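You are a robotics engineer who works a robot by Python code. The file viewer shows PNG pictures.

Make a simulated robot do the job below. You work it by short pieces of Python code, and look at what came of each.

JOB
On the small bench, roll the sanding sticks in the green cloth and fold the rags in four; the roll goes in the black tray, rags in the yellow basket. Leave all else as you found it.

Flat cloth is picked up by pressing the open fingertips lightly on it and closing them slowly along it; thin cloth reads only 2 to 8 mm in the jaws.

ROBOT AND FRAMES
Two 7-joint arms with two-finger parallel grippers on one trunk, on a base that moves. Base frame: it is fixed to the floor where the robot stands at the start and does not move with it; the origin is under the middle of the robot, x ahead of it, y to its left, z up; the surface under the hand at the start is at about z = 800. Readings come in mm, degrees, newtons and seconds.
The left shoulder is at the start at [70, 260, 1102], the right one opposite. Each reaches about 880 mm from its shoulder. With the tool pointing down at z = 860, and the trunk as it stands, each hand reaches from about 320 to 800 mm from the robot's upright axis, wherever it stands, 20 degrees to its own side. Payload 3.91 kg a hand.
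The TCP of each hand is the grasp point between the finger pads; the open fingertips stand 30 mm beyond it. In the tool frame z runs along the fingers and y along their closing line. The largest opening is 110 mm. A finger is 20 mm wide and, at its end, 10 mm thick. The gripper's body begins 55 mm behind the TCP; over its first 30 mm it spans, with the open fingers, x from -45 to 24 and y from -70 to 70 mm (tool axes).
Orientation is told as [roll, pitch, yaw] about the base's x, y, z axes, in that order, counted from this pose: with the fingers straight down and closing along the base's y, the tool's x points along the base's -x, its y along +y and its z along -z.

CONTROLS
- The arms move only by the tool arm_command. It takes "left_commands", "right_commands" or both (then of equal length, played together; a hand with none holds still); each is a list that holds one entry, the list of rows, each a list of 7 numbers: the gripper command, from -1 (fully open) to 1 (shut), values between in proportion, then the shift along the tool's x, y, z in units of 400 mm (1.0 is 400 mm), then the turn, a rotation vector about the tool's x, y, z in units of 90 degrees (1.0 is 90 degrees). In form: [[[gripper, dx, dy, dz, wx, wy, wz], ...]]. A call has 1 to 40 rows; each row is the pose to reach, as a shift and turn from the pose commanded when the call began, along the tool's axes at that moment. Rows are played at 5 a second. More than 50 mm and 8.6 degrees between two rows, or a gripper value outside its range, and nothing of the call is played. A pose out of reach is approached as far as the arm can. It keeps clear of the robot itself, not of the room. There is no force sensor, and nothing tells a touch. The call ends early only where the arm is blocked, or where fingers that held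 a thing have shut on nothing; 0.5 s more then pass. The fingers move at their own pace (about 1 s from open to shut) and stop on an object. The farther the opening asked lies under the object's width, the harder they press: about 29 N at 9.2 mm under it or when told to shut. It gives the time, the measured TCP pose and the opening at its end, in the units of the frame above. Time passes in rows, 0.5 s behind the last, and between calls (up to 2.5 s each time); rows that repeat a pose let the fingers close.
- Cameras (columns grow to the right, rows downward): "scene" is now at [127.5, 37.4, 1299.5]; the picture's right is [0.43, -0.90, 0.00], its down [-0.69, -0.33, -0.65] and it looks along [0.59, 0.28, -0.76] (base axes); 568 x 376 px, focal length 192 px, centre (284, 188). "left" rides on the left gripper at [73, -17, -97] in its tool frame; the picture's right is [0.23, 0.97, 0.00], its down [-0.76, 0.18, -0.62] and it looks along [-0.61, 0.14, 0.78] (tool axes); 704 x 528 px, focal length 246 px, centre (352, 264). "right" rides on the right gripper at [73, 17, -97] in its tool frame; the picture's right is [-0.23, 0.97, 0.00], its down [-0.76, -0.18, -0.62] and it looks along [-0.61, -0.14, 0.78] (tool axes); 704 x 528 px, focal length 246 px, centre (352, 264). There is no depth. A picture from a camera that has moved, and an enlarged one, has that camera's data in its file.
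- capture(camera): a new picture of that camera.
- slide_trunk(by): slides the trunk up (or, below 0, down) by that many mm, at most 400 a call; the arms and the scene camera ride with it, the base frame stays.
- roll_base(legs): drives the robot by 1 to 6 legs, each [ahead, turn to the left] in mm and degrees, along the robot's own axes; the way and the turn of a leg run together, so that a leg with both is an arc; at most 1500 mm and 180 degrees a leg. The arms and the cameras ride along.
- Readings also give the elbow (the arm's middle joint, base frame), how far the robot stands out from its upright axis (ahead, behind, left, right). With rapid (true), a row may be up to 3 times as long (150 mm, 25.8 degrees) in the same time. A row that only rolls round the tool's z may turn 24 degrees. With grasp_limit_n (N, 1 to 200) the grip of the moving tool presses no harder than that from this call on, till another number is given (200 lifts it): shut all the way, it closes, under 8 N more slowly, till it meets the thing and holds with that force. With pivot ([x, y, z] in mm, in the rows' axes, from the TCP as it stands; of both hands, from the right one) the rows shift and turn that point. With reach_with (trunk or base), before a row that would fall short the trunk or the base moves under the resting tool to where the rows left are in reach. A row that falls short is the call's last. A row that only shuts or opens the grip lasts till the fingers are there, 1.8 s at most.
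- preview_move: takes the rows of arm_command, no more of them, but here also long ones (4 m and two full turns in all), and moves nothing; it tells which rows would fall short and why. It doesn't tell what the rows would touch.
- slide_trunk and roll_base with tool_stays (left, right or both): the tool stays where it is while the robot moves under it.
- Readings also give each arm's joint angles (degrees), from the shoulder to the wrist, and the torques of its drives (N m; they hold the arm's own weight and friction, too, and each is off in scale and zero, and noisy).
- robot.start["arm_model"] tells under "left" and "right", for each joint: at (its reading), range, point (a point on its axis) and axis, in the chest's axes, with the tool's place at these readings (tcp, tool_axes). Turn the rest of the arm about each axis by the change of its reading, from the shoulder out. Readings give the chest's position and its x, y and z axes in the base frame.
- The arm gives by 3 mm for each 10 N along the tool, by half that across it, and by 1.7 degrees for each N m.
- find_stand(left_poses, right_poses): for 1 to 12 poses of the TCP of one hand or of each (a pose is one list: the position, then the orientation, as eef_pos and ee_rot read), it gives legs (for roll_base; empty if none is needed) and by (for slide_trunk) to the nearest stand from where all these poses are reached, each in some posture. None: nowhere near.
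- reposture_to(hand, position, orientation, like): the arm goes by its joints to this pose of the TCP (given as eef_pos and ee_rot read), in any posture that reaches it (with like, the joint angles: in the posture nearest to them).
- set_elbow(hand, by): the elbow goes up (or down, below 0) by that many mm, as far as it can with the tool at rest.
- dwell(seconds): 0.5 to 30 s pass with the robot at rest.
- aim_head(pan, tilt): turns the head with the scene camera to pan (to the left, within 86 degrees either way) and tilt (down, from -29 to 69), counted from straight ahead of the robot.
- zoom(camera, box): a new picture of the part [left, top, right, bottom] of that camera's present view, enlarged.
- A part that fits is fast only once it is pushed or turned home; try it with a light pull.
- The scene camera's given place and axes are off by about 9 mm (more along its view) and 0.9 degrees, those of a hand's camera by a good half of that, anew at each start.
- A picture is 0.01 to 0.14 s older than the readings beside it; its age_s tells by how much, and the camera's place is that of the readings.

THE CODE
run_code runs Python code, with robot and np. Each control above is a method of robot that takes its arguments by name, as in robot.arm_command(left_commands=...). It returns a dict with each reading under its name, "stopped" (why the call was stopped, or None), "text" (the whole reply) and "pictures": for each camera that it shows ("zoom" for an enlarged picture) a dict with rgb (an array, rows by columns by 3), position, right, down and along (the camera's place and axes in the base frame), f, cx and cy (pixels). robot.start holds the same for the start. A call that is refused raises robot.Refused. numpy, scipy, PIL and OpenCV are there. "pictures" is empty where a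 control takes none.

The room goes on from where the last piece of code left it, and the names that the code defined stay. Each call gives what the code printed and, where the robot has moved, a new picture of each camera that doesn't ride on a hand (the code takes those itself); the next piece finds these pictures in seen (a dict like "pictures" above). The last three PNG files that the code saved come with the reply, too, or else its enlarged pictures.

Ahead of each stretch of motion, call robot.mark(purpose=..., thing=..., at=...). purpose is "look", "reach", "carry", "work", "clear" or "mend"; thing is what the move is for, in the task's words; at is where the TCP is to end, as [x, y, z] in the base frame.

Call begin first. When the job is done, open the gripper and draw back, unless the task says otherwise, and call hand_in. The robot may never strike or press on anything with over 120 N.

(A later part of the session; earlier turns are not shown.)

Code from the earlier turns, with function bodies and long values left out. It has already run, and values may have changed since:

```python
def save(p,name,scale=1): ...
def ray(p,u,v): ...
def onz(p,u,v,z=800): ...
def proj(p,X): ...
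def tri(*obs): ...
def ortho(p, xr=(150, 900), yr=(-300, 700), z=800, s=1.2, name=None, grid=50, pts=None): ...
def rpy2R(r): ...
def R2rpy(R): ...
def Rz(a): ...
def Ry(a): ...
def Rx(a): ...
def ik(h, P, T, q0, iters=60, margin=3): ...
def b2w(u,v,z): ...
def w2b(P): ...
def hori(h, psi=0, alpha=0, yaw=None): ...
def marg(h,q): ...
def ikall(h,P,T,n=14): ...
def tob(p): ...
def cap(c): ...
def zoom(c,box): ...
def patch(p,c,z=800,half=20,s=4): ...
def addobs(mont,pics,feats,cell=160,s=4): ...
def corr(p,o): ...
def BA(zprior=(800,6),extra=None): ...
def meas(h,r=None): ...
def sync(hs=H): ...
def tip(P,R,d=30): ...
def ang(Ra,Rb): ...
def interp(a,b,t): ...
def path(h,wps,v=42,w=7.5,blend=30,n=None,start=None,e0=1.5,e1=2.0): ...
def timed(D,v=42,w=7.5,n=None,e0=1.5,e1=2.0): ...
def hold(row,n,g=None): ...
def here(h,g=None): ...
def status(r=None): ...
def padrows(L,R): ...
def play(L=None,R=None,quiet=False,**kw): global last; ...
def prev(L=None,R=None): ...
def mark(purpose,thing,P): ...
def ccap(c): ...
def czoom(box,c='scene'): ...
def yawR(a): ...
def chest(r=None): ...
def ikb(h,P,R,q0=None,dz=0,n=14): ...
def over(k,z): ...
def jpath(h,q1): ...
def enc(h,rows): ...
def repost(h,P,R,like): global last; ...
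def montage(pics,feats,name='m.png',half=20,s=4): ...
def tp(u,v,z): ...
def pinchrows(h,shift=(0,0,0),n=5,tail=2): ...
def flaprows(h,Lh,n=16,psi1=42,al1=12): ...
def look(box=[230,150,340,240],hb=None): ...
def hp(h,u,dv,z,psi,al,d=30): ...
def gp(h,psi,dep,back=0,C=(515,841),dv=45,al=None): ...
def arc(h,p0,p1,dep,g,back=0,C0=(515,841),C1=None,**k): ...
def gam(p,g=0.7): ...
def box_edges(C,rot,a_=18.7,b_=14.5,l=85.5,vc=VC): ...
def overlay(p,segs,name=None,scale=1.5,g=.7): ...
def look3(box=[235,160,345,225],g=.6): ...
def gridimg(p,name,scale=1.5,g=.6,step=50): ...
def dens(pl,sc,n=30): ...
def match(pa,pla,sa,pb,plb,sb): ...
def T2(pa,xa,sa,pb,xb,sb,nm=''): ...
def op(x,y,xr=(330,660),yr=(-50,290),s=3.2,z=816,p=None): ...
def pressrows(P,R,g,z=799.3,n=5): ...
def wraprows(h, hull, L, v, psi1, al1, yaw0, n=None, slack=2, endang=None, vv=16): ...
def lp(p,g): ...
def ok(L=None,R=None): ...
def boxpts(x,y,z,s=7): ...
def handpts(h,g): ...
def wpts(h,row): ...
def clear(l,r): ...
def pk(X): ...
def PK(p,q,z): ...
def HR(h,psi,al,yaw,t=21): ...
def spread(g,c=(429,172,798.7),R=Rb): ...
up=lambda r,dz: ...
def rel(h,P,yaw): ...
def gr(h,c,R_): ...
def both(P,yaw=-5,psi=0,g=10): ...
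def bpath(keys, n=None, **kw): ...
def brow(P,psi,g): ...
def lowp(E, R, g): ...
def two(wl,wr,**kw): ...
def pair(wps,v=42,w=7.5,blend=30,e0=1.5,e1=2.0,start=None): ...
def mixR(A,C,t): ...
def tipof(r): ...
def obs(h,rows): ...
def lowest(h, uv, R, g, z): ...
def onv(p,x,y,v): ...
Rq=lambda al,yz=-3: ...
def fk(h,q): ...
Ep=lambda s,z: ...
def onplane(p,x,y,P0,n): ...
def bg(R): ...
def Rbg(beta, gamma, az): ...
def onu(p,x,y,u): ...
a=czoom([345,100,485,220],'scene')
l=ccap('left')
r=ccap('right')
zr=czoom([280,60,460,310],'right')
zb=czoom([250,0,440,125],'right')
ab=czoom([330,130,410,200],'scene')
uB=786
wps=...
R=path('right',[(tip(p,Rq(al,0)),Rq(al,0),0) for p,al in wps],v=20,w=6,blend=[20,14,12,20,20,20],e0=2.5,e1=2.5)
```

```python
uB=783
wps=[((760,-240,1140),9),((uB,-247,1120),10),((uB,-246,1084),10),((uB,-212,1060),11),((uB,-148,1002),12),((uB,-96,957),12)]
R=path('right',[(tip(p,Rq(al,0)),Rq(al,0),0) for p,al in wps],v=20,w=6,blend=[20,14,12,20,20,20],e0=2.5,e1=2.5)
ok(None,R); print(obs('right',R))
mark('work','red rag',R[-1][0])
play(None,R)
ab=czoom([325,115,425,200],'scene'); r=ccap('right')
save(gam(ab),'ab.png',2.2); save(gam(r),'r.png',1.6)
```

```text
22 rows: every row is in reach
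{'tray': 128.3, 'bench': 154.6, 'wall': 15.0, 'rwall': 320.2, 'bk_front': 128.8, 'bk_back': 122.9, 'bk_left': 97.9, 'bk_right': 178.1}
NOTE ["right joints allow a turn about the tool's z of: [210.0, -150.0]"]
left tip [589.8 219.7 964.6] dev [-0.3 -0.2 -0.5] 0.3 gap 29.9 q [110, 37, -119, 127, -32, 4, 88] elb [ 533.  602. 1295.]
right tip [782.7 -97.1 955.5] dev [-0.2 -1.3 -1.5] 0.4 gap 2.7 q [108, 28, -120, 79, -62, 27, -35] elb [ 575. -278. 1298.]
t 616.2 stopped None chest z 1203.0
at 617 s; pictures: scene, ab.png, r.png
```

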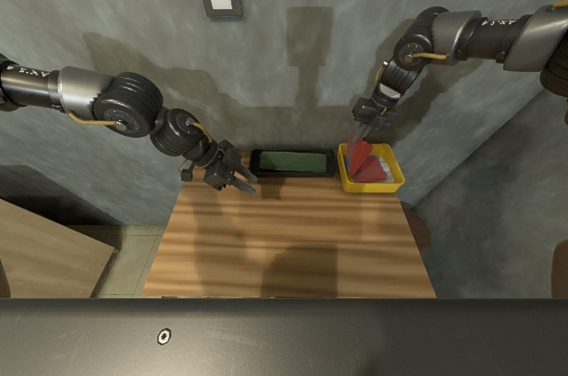

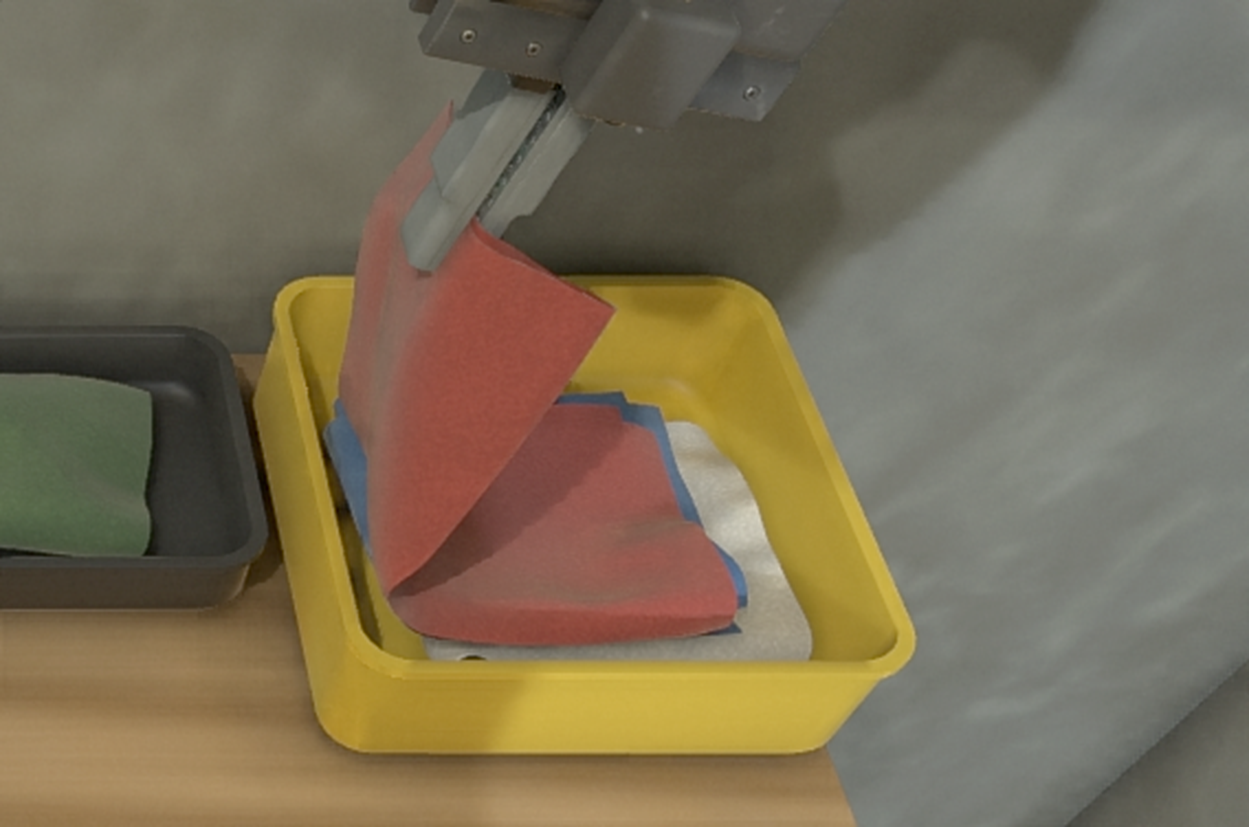

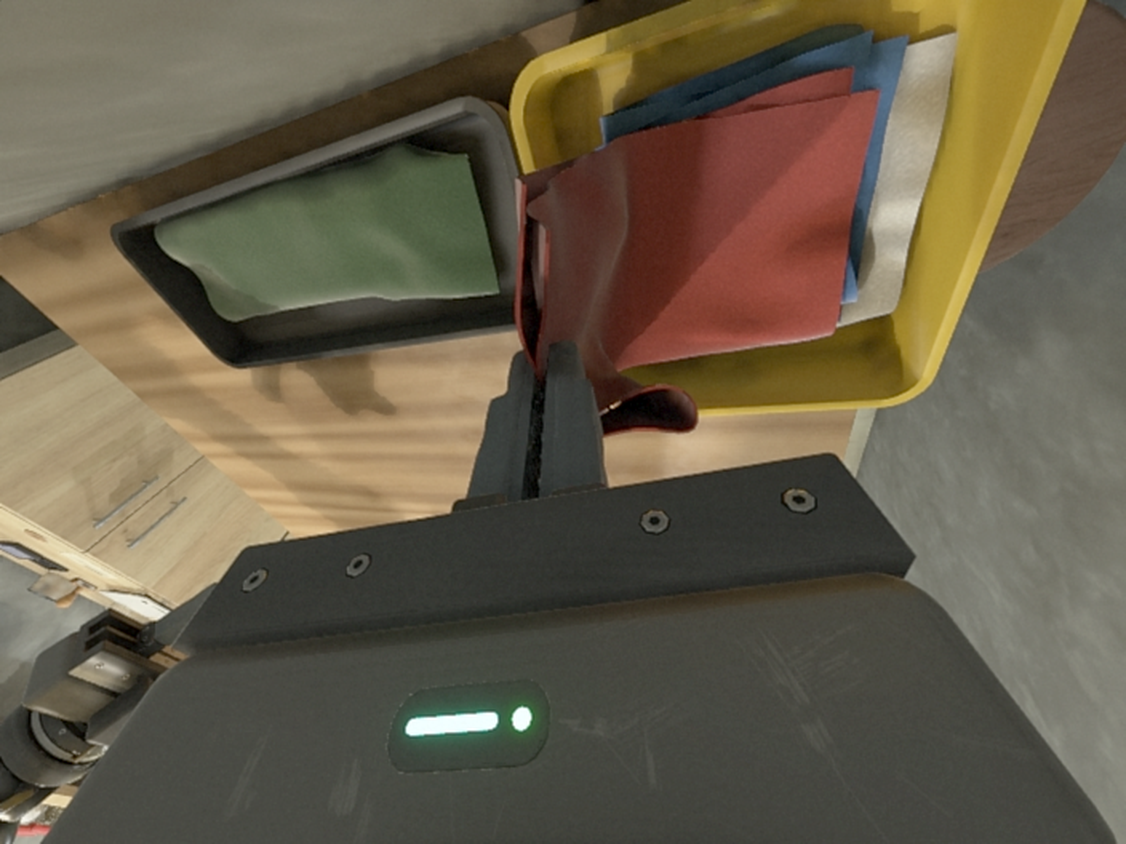

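```python
T2(ab,(619,406),2.2,r,(853,69),1.6,'far corner, under layer')
T2(ab,(654,434),2.2,r,(878,92),1.6,'far corner, upper layer')
T2(ab,(735,618),2.2,r,(835,332),1.6,'near corner')
T2(ab,(390,594),2.2,r,(620,372),1.6,'near bend')
T2(ab,(615,310),2.2,r,(697,415),1.6,'near top')
T2(ab,(452,102),2.2,r,(522,180),1.6,'far top')
match(ab,[(670,485),(685,520),(715,545),(730,575)],2.2,r,[(878,92),(864,170),(850,235),(842,285),(835,332)],1.6)
```

```text
far corner, under layer [ 840.3 -223.   823.4] 0.1
far corner, upper layer [ 829.  -236.2  818.8] 0.2
near corner [ 717.8 -230.7  838.6] 1.0
near bend [ 713.9 -100.2  854.8] 3.5
near top [ 755.3 -150.1  956.7] 0.3
far top [ 845.7 -110.2  970.4] 0.3
(np.float64(670.0), np.float64(485.0)) [ 803.8 -237.6  815.5] 0.0 (867, 154)
(np.float64(685.0), np.float64(520.0)) [ 781.8 -236.2  819.4] 0.0 (857, 205)
(np.float64(715.0000000000001), np.float64(545.0)) [ 748.8 -228.8  843.5] 0.0 (842, 285)
(np.float64(730.0), np.float64(575.0)) [ 732.4 -228.8  845.8] 0.1 (838, 315)
at 617 s; pictures: none, as the robot has not moved
```

```python
wps=[((uB,-138,934),12),((uB,-178,902),13)]
R=path('right',[(tip(p,Rq(al,-5)),Rq(al,-5),0) for p,al in wps],v=20,w=6,blend=20,e0=1.5,e1=2)
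ok(None,R); print(obs('right',R))
mark('work','red rag',R[-1][0])
play(None,R)
ab=czoom([330,120,420,200],'scene'); r=ccap('right')
save(gam(ab),'ab.png',2.2); save(gam(r),'r.png',1.6)
```

```text
7 rows: every row is in reach
{'tray': 119.0, 'bench': 99.5, 'wall': 15.2, 'rwall': 372.4, 'bk_front': 94.9, 'bk_back': 88.3, 'bk_left': 87.7, 'bk_right': 88.8}
NOTE ["right joints allow a turn about the tool's z of: [220.0, -140.0]"]
left tip [589.8 219.8 964.5] dev [-0.2 -0.1 -0.6] 0.3 gap 29.9 q [110, 37, -119, 127, -32, 4, 88] elb [ 533.  602. 1295.]
right tip [ 782.5 -179.   899.6] dev [-0.6 -1.  -2.4] 0.1 gap 2.7 q [103, 36, -122, 77, -58, 24, -40] elb [ 557. -327. 1261.]
t 618.4 stopped None chest z 1203.0
at 619 s; pictures: scene, ab.png, r.png
```

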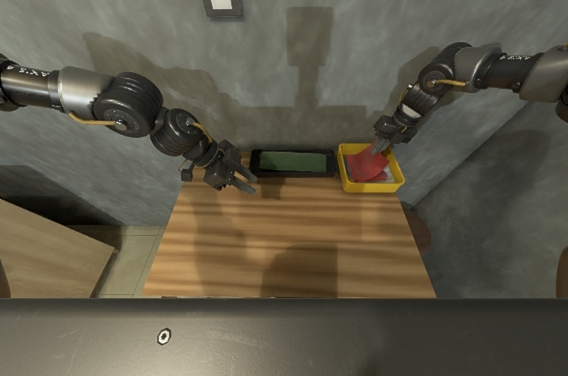

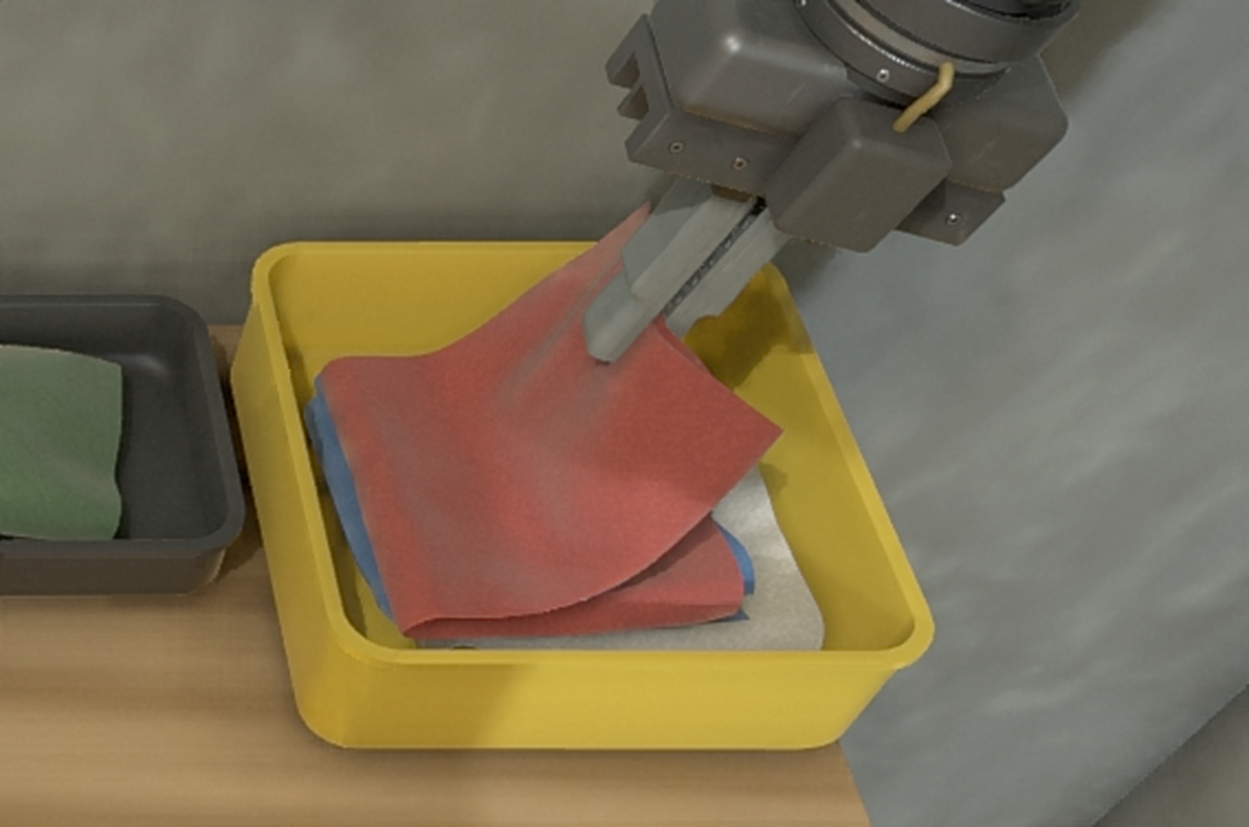

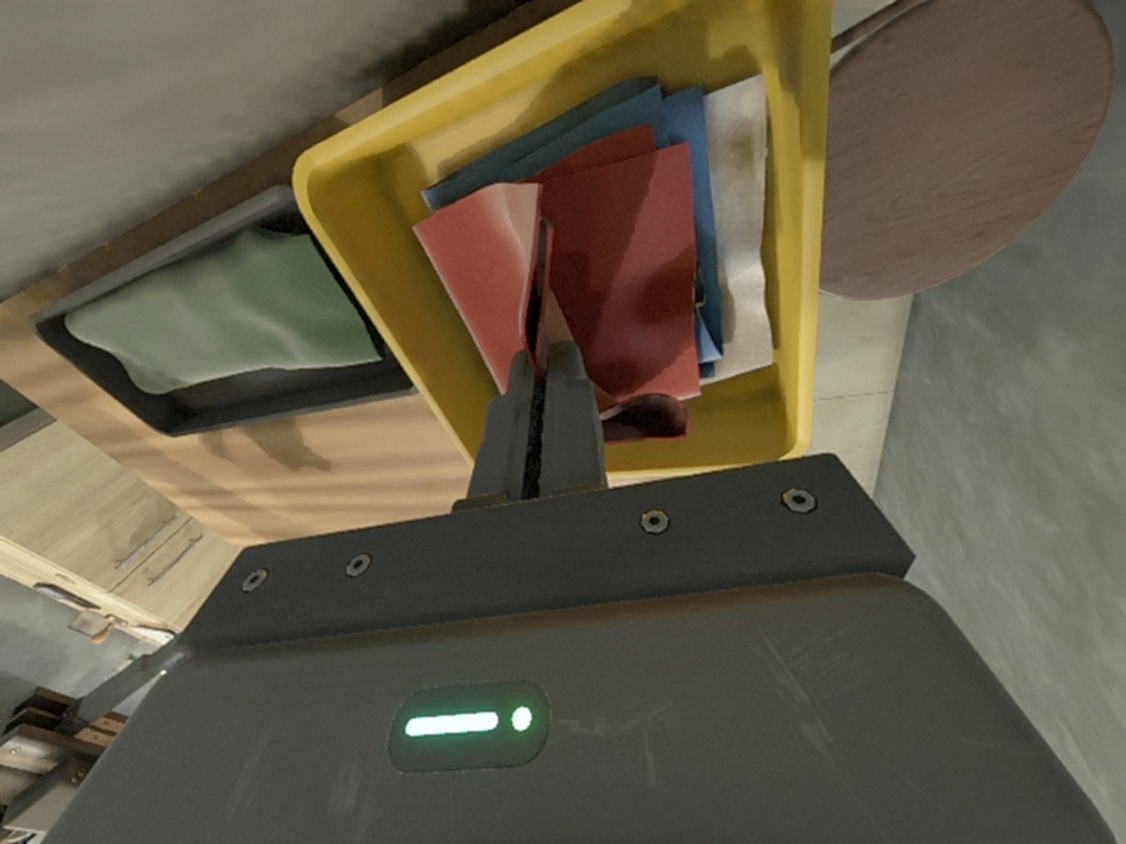

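```python
T2(ab,(782,430),2.2,r,(688,420),1.6,'near top')
T2(ab,(648,203),2.2,r,(541,184),1.6,'far top')
T2(ab,(325,375),2.2,r,(414,229),1.6,'far fold')
T2(ab,(740,608),2.2,r,(699,395),1.6,'near bottom')
print('near fold',[onz(ab,403/2.2,632/2.2,z).round().tolist() for z in (840,848)])
```

```text
near top [ 746.2 -225.5  897.4] 0.6
far top [ 841.8 -200.7  911.4] 0.2
far fold [ 834.7 -104.9  832.1] 1.1
near bottom [ 715.5 -227.7  839.7] 0.3
near fold [[704.0, -109.0, 840.0], [698.0, -105.0, 848.0]]
at 619 s; pictures: none, as the robot has not moved
```

```python
wps=[((763,-196,874),32,-6),((776,-208,848),45,-3)]
R=path('right',[(tip(p,Rq(al,yz)),Rq(al,yz),0) for p,al,yz in wps],v=14,w=5.5,blend=10,e0=1.5,e1=2)
ok(None,R); print(obs('right',R), obs('right',[(R[-1][0],R[-1][1],14)]))
```

```text
8 rows: every row is in reach
{'tray': 123.7, 'bench': 40.6, 'wall': 19.2, 'rwall': 197.2, 'bk_front': 51.9, 'bk_back': 57.8, 'bk_left': 96.6, 'bk_right': 15.6} {'tray': 131.5, 'bench': 35.7, 'wall': 26.0, 'rwall': 197.2, 'bk_front': 51.9, 'bk_back': 57.8, 'bk_left': 113.5, 'bk_right': 8.6}
at 619 s; pictures: scene
```

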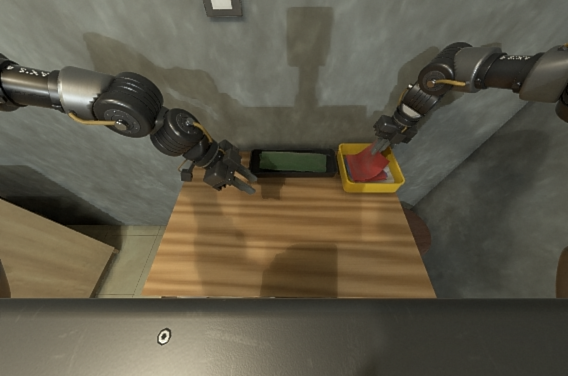

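```python
wps=[((763,-196,875),31,-6),((776,-207,850),42,-3)]
R=path('right',[(tip(p,Rq(al,yz)),Rq(al,yz),0) for p,al,yz in wps],v=14,w=5.5,blend=10,e0=1.5,e1=2)
ok(None,R); print(obs('right',R), obs('right',[(R[-1][0],R[-1][1],14)]))
mark('work','red rag',R[-1][0])
play(None,R)
ab=czoom([330,125,420,200],'scene'); r=ccap('right')
save(gam(ab),'ab.png',2.2); save(gam(r),'r.png',1.6)
```

```text
8 rows: every row is in reach
{'tray': 123.7, 'bench': 43.0, 'wall': 19.2, 'rwall': 208.9, 'bk_front': 55.9, 'bk_back': 60.6, 'bk_left': 96.7, 'bk_right': 20.3} {'tray': 130.2, 'bench': 38.3, 'wall': 25.8, 'rwall': 208.9, 'bk_front': 55.9, 'bk_back': 60.6, 'bk_left': 111.9, 'bk_right': 13.4}
NOTE ["right joints allow a turn about the tool's z of: [260.0, -140.0]"]
left tip [589.6 219.4 964.7] dev [-0.4 -0.6 -0.4] 0.3 gap 29.9 q [110, 37, -119, 127, -32, 4, 88] elb [ 533.  602. 1295.]
right tip [ 774.3 -207.9  847.5] dev [-1.7 -0.9 -2.5] 0.5 gap 2.7 q [88, 46, -117, 64, -40, 48, -53] elb [ 521. -381. 1177.]
t 621.3 stopped None chest z 1203.0
at 621 s; pictures: scene, ab.png, r.png
```

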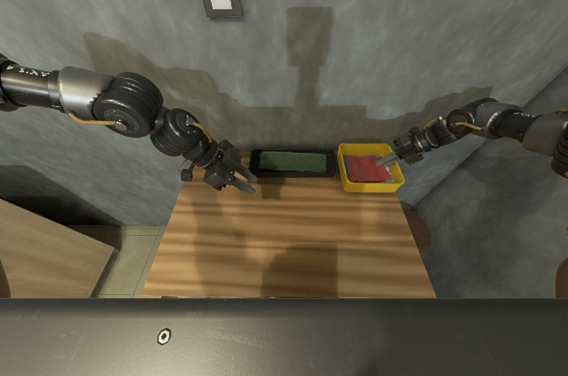

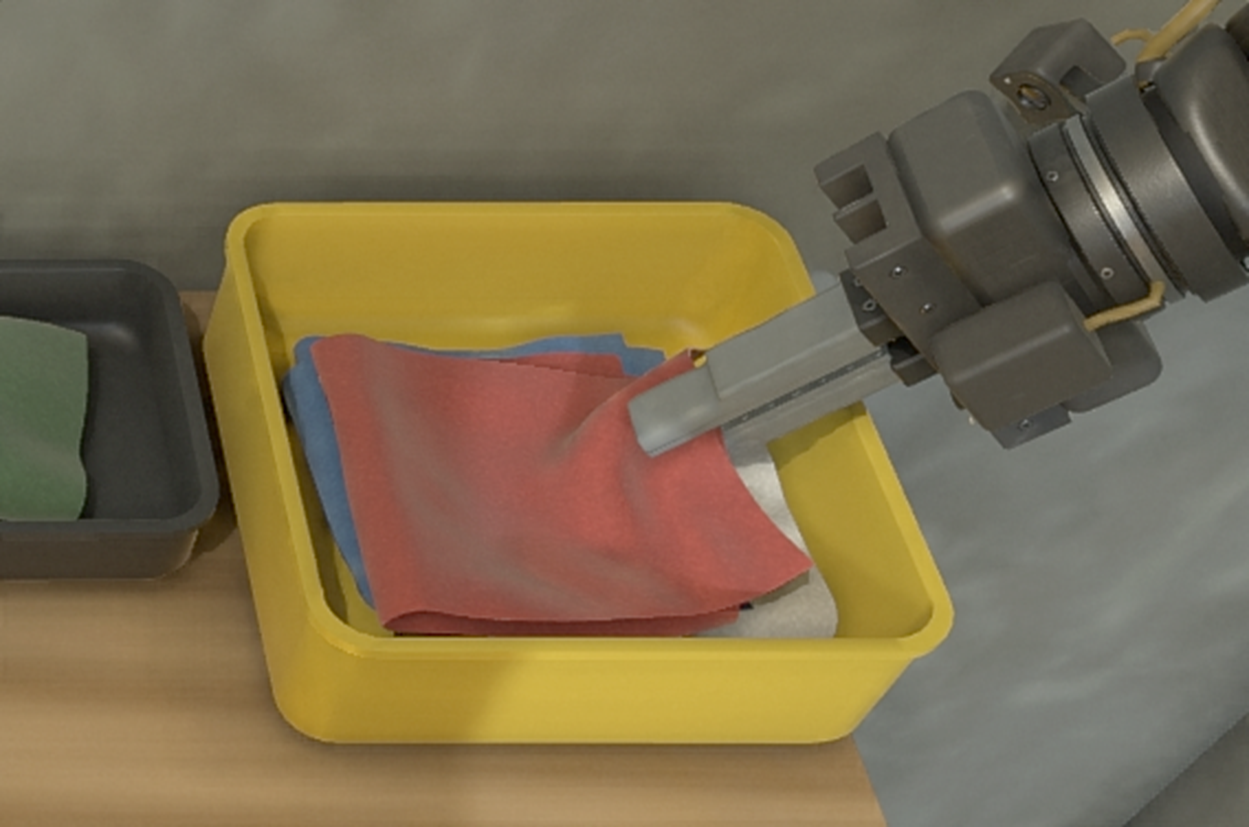

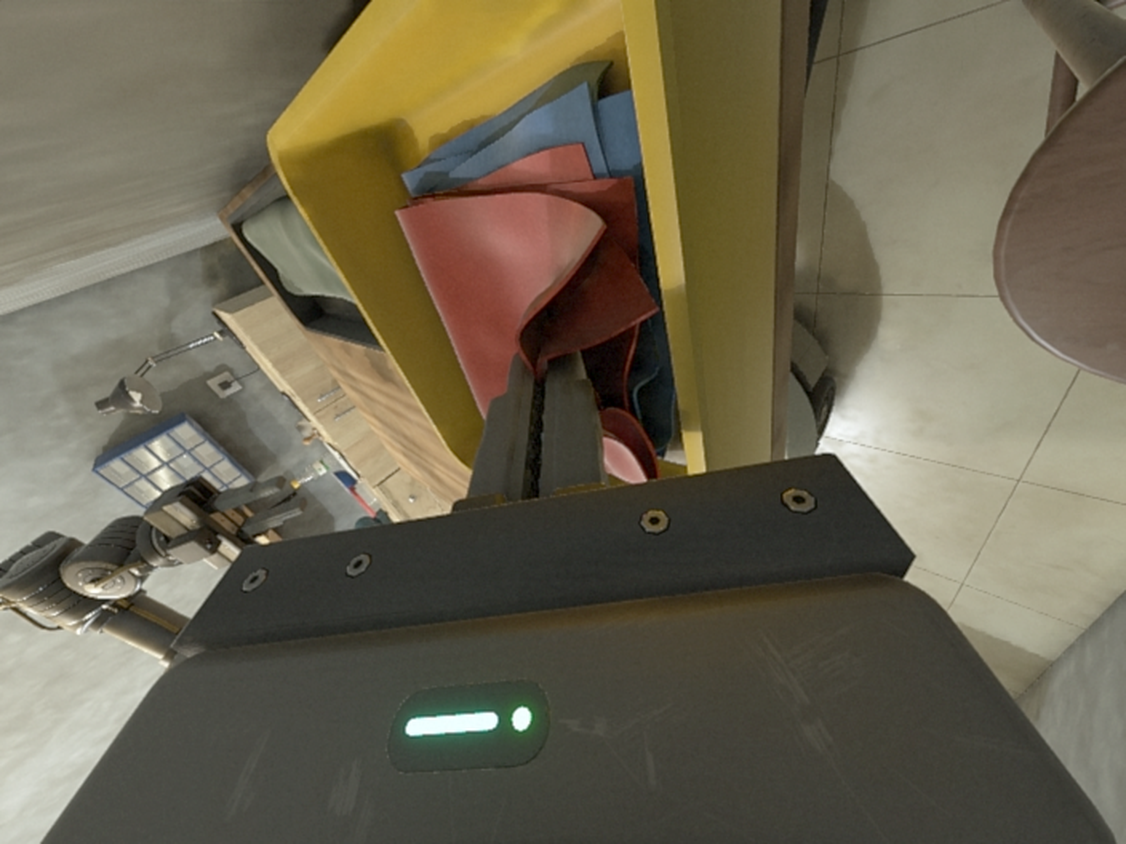

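```python
PR,RR=meas('right'); tR=PR+RR[:,2]*30; G=tR-RR[:,2]*22; print('grip edge',G.round())
for nm,xy in [('outer far',(605,226)),('inner far',(657,310))]:
    o,d=ray(r,xy[0]/1.6,xy[1]/1.6)
    print(nm,[((o+d*t).round().tolist(),round(float(np.linalg.norm(o+d*t-G)))) for t in (95,105,115,125,135)])
T2(ab,(690,350),2.2,r,(605,226),1.6,'outer far')
print('near top',[onz(ab,810/2.2,566/2.2,z).round().tolist() for z in (845,855,865)])
T2(ab,(315,345),2.2,r,(397,211),1.6,'far fold')
zr=czoom([320,70,440,300],'right'); save(gam(zr),'zr.png',1.6)
```

```text
grip edge [ 774. -223.  864.]
outer far [([825.0, -257.0, 859.0], 62), ([823.0, -251.0, 852.0], 58), ([821.0, -244.0, 844.0], 56), ([819.0, -238.0, 837.0], 55), ([817.0, -232.0, 829.0], 57)]
inner far [([806.0, -267.0, 859.0], 55), ([802.0, -261.0, 852.0], 50), ([798.0, -256.0, 844.0], 46), ([794.0, -251.0, 837.0], 44), ([791.0, -245.0, 829.0], 45)]
outer far [ 821.6 -239.1  840.3] 2.2
near top [[723.0, -248.0, 845.0], [715.0, -241.0, 855.0], [707.0, -234.0, 865.0]]
far fold [ 835.2 -109.5  831.1] 0.6
at 621 s; pictures: zr.png
```

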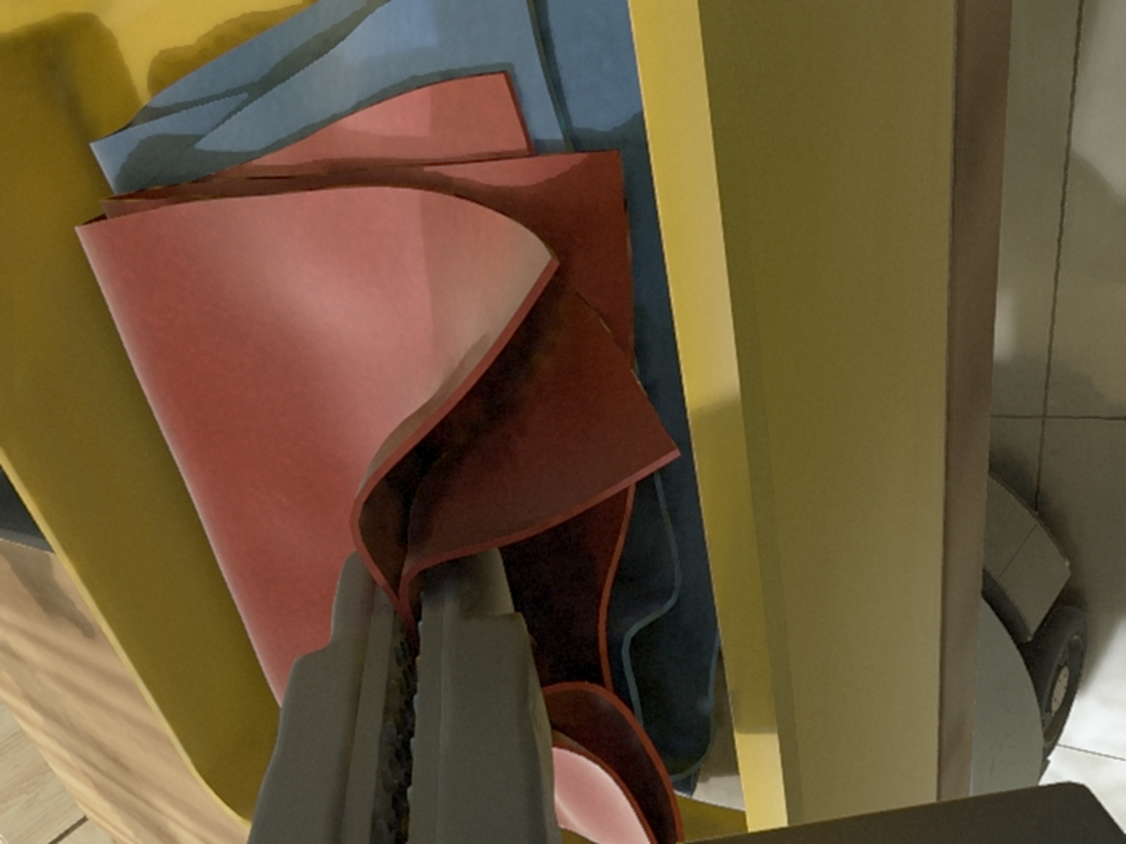

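```python
R0=Rq(42,-3); t0=np.array([777,-204.5,847.])
R=[(tip(t0,R0),R0,0),(tip(t0,R0),R0,13),(tip(t0-R0[:,2]*3,R0),R0,13)]
R+=path('right',[(tip(t0-R0[:,2]*42,R0),R0,13),(tip((760,-235,965),Rq(24,-3)),Rq(24,-3),30)],v=18,w=6,blend=14,start=R[-1],e0=1.5,e1=2)
ok(None,R); print(obs('right',R))
mark('clear','red rag',R[-1][0])
play(None,R)
```

```text
13 rows: every row is in reach
{'tray': 127.4, 'bench': 35.7, 'wall': 24.8, 'rwall': 188.2, 'bk_front': 54.6, 'bk_back': 56.6, 'bk_left': 109.7, 'bk_right': 13.6}
NOTE ["right joints allow a turn about the tool's z of: [230.0, -130.0]"]
left tip [589.8 219.7 964.5] dev [-0.3 -0.2 -0.6] 0.3 gap 29.9 q [109, 37, -119, 127, -32, 4, 88] elb [ 533.  602. 1296.]
right tip [ 759.7 -236.3  962.9] dev [-0.3 -1.3 -2.1] 0.3 gap 29.8 q [111, 47, -126, 78, -57, 38, -49] elb [ 506. -385. 1288.]
t 624.4 stopped None chest z 1203.8
at 624 s; pictures: scene
```

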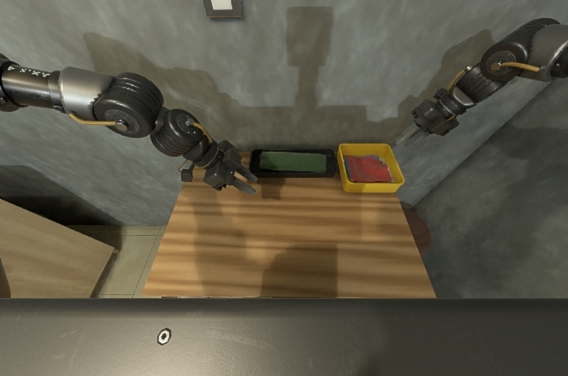

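```python
ab=czoom([330,130,412,200],'scene'); r=ccap('right'); zr=czoom([215,30,470,290],'right')
save(gam(ab),'ab.png',2.2); save(gam(zr),'zr.png',1.7)
```

```text
at 624 s; pictures: ab.png, zr.png
```

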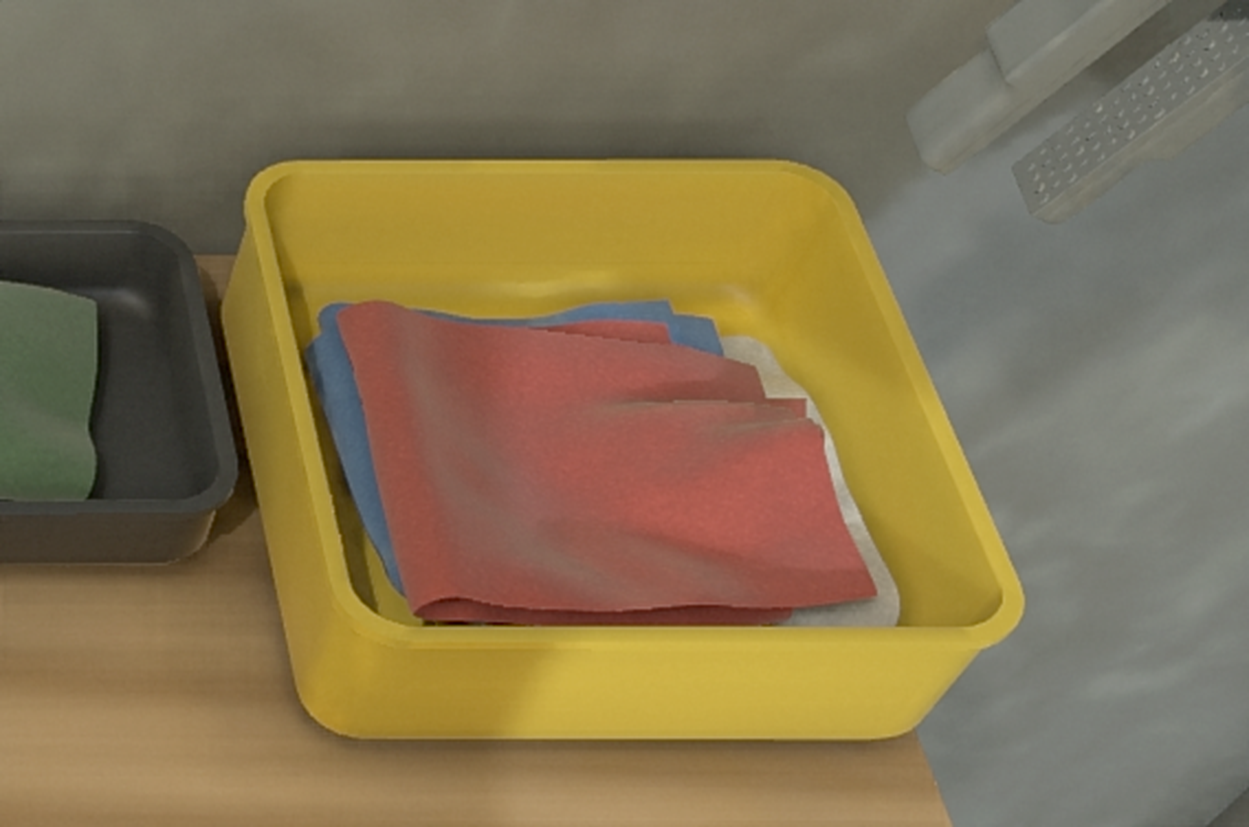

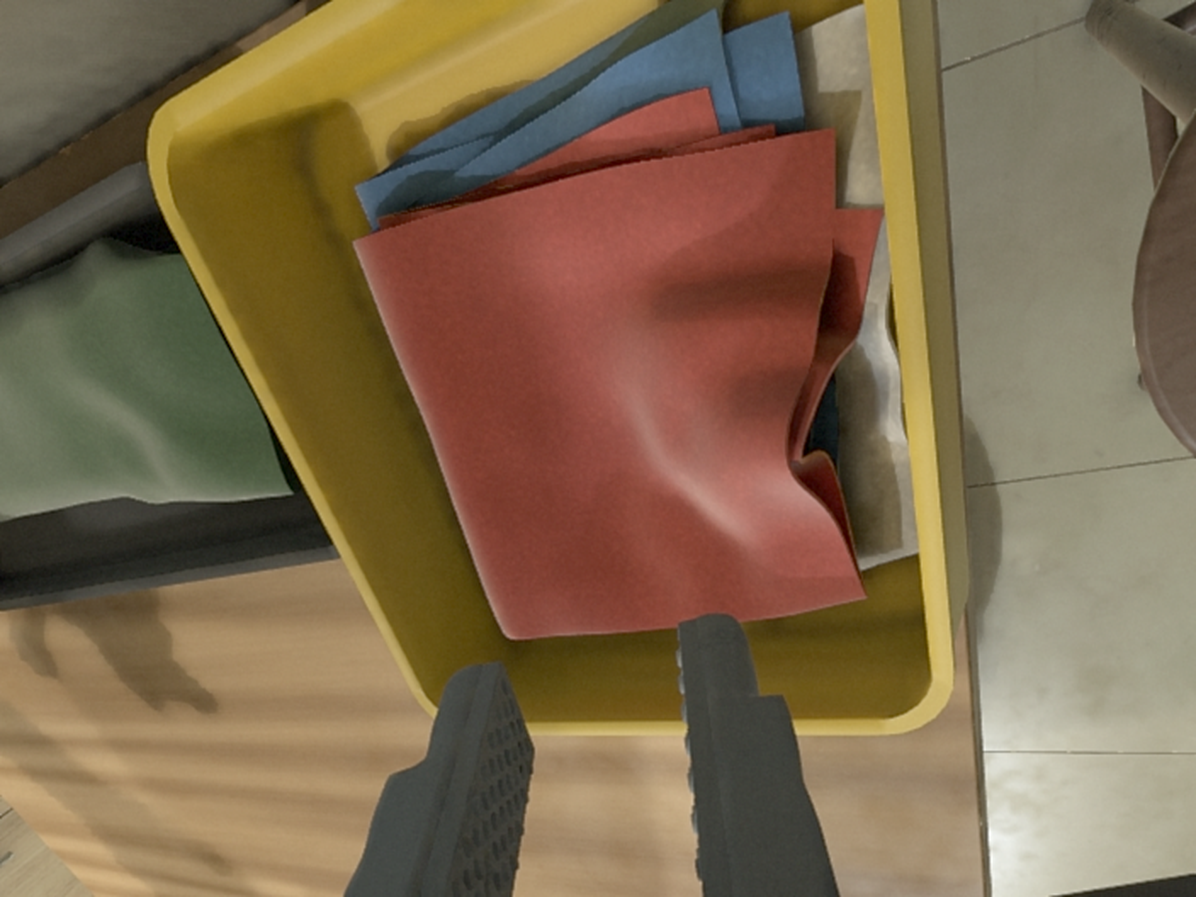

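```python
T2(ab,(338,315),2.2,zr,(354,244),1.7,'far fold')
T2(ab,(756,367),2.2,zr,(834,129),1.7,'top far corner')
T2(ab,(806,399),2.2,zr,(881,209),1.7,'inner far corner')
T2(ab,(667,325),2.2,zr,(708,89),1.7,'bottom far corner')
T2(ab,(877,596),2.2,zr,(866,599),1.7,'near right')
T2(ab,(415,612),2.2,zr,(510,638),1.7,'near fold')
T2(ab,(822,430),2.2,zr,(790,465),1.7,'hump')
at=czoom([245,135,340,190],'scene'); save(gam(at),'at.png',2)
```

```text
far fold [ 835.1 -109.1  829.4] 0.2
top far corner [ 822.6 -251.5  818.2] 0.1
inner far corner [ 804.4 -261.4  822.4] 0.1
bottom far corner [ 838.4 -224.   821.8] 0.1
near right [ 709.8 -249.4  838.5] 0.2
near fold [ 703.7 -110.   835.3] 1.4
hump [ 759.3 -239.4  857.5] 0.9
at 624 s; pictures: at.png
```

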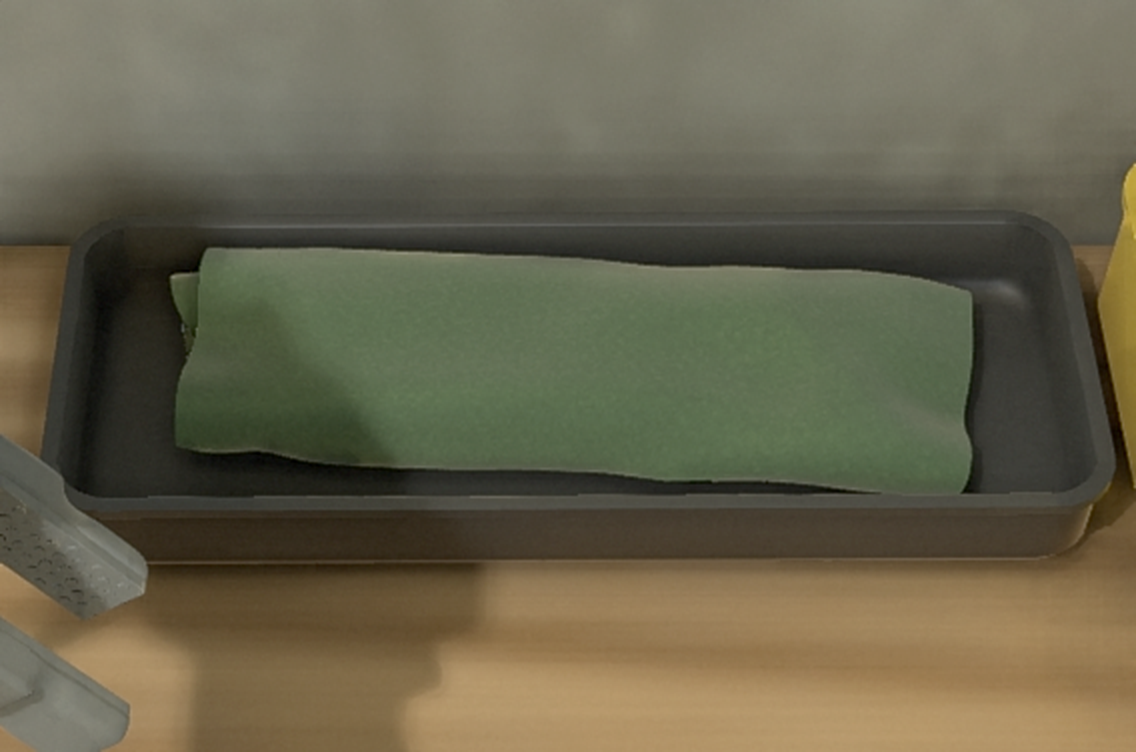

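```python
Rr=Rq(14,-3); Rl=hori('left',0,24,270)
wl=[(tip((560,300,1020),Rl),Rl,110)]; wr=[(tip((585,-250,1040),Rr),Rr,110)]
L,R=two(wl,wr,v=36,w=6)
ok(L,R); print(obs('right',R),obs('left',L))
mark('clear','red rag',R[-1][0])
play(L,R)
s=ccap('scene'); ab=czoom([240,125,420,205],'scene')
save(s,'s.png',2); save(gam(ab),'ab.png',2.3)
```

```text
8 rows: every row is in reach
{'tray': 195.8, 'bench': 144.2, 'wall': 49.5, 'rwall': 260.4, 'bk_front': 99.2, 'bk_back': 141.8, 'bk_left': 164.2, 'bk_right': 84.8} {'tray': 157.0, 'bench': 162.0, 'wall': 231.6, 'rwall': 891.0, 'bk_front': 310.2, 'bk_back': 378.4, 'bk_left': 310.2, 'bk_right': 497.5}
NOTE ["left joints allow a turn about the tool's z of: [260.0, -80.0]", "right joints allow a turn about the tool's z of: [200.0, -140.0]"]
left tip [ 560.   299.9 1019.3] dev [-0.1 -0.1 -0.7] 0.2 gap 109.8 q [126, 43, -120, 135, -44, 15, 93] elb [ 475.  634. 1361.]
right tip [ 584.5 -251.3 1038.1] dev [-0.5 -1.5 -1.9] 0.5 gap 110.1 q [134, 66, -122, 121, -77, 27, -31] elb [ 380. -463. 1315.]
t 626.4 stopped None chest z 1202.8
at 626 s; pictures: scene, s.png, ab.png
```

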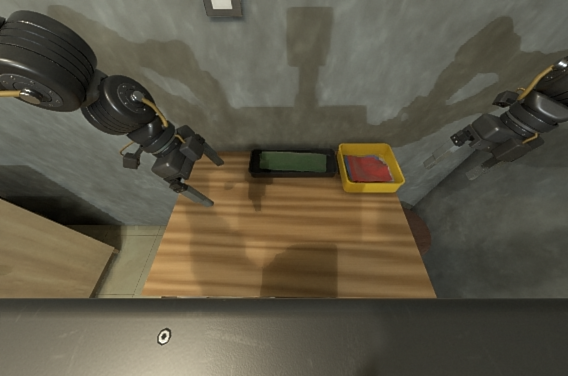

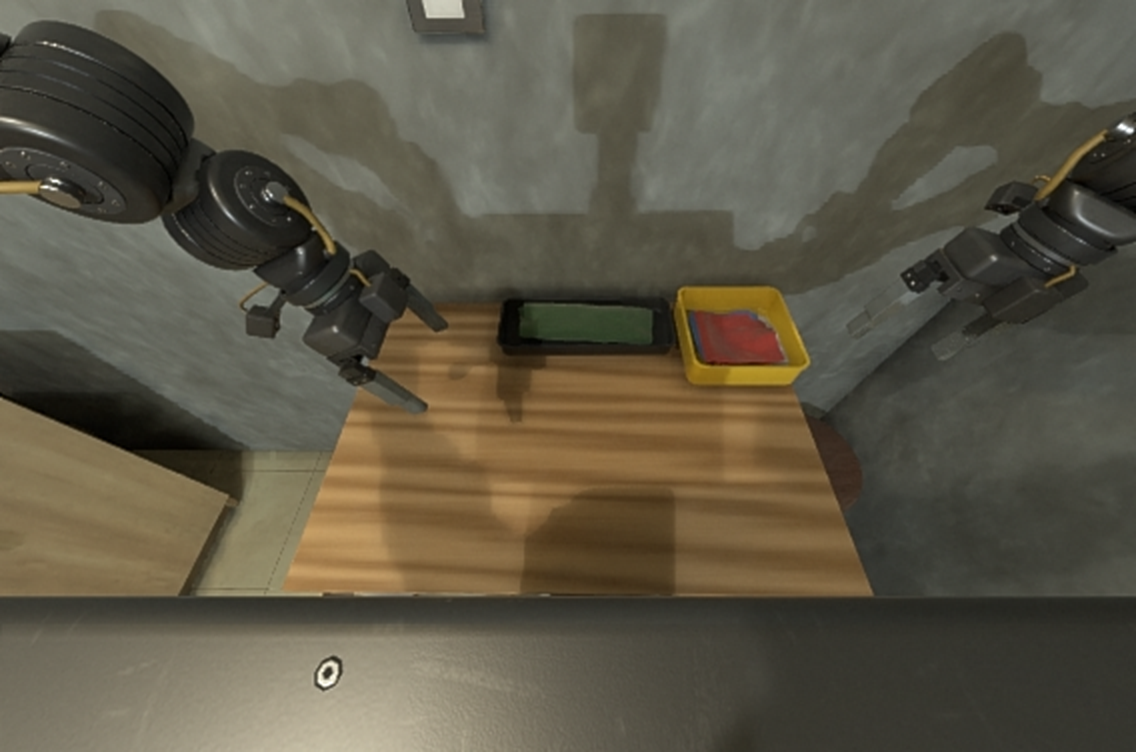

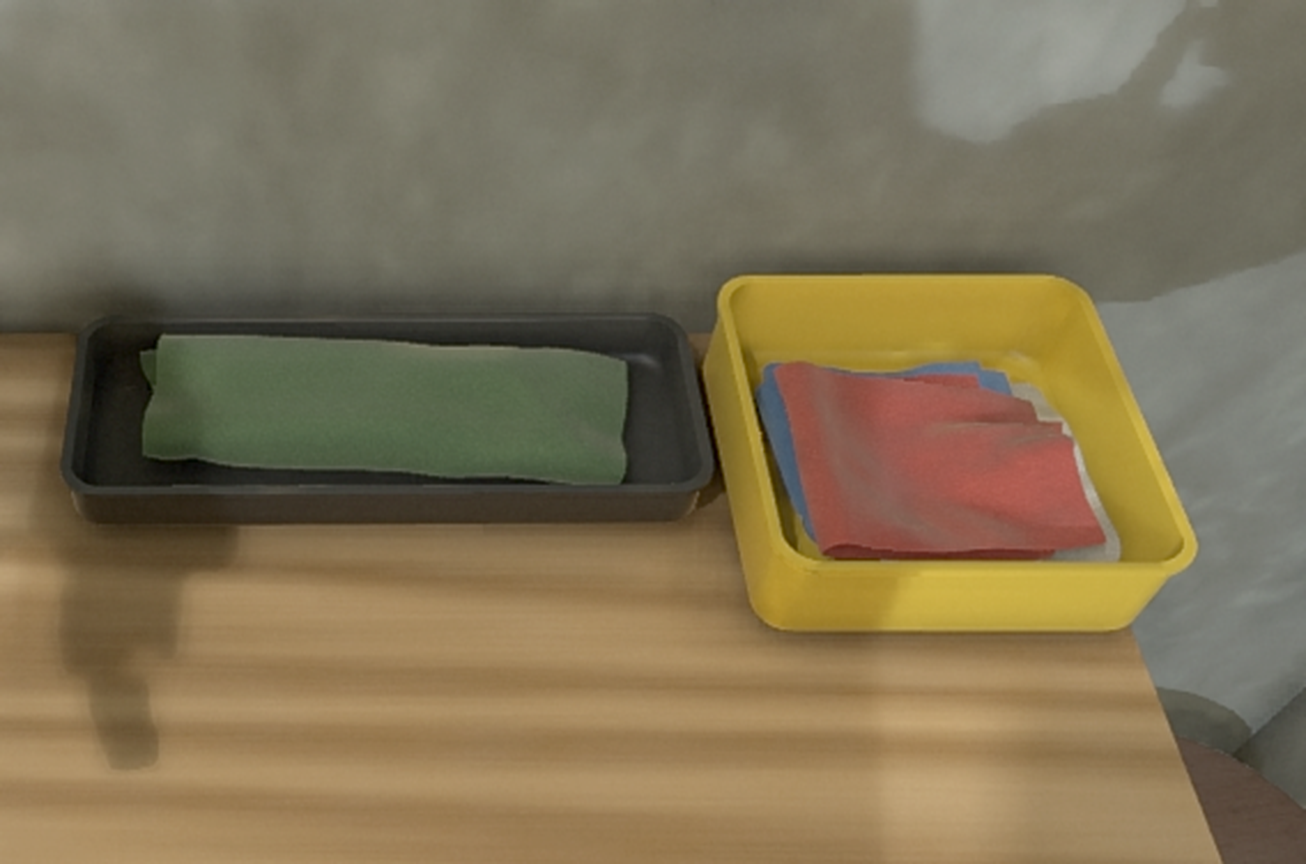

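Request:
hand_in()

```text
Handed in.
```

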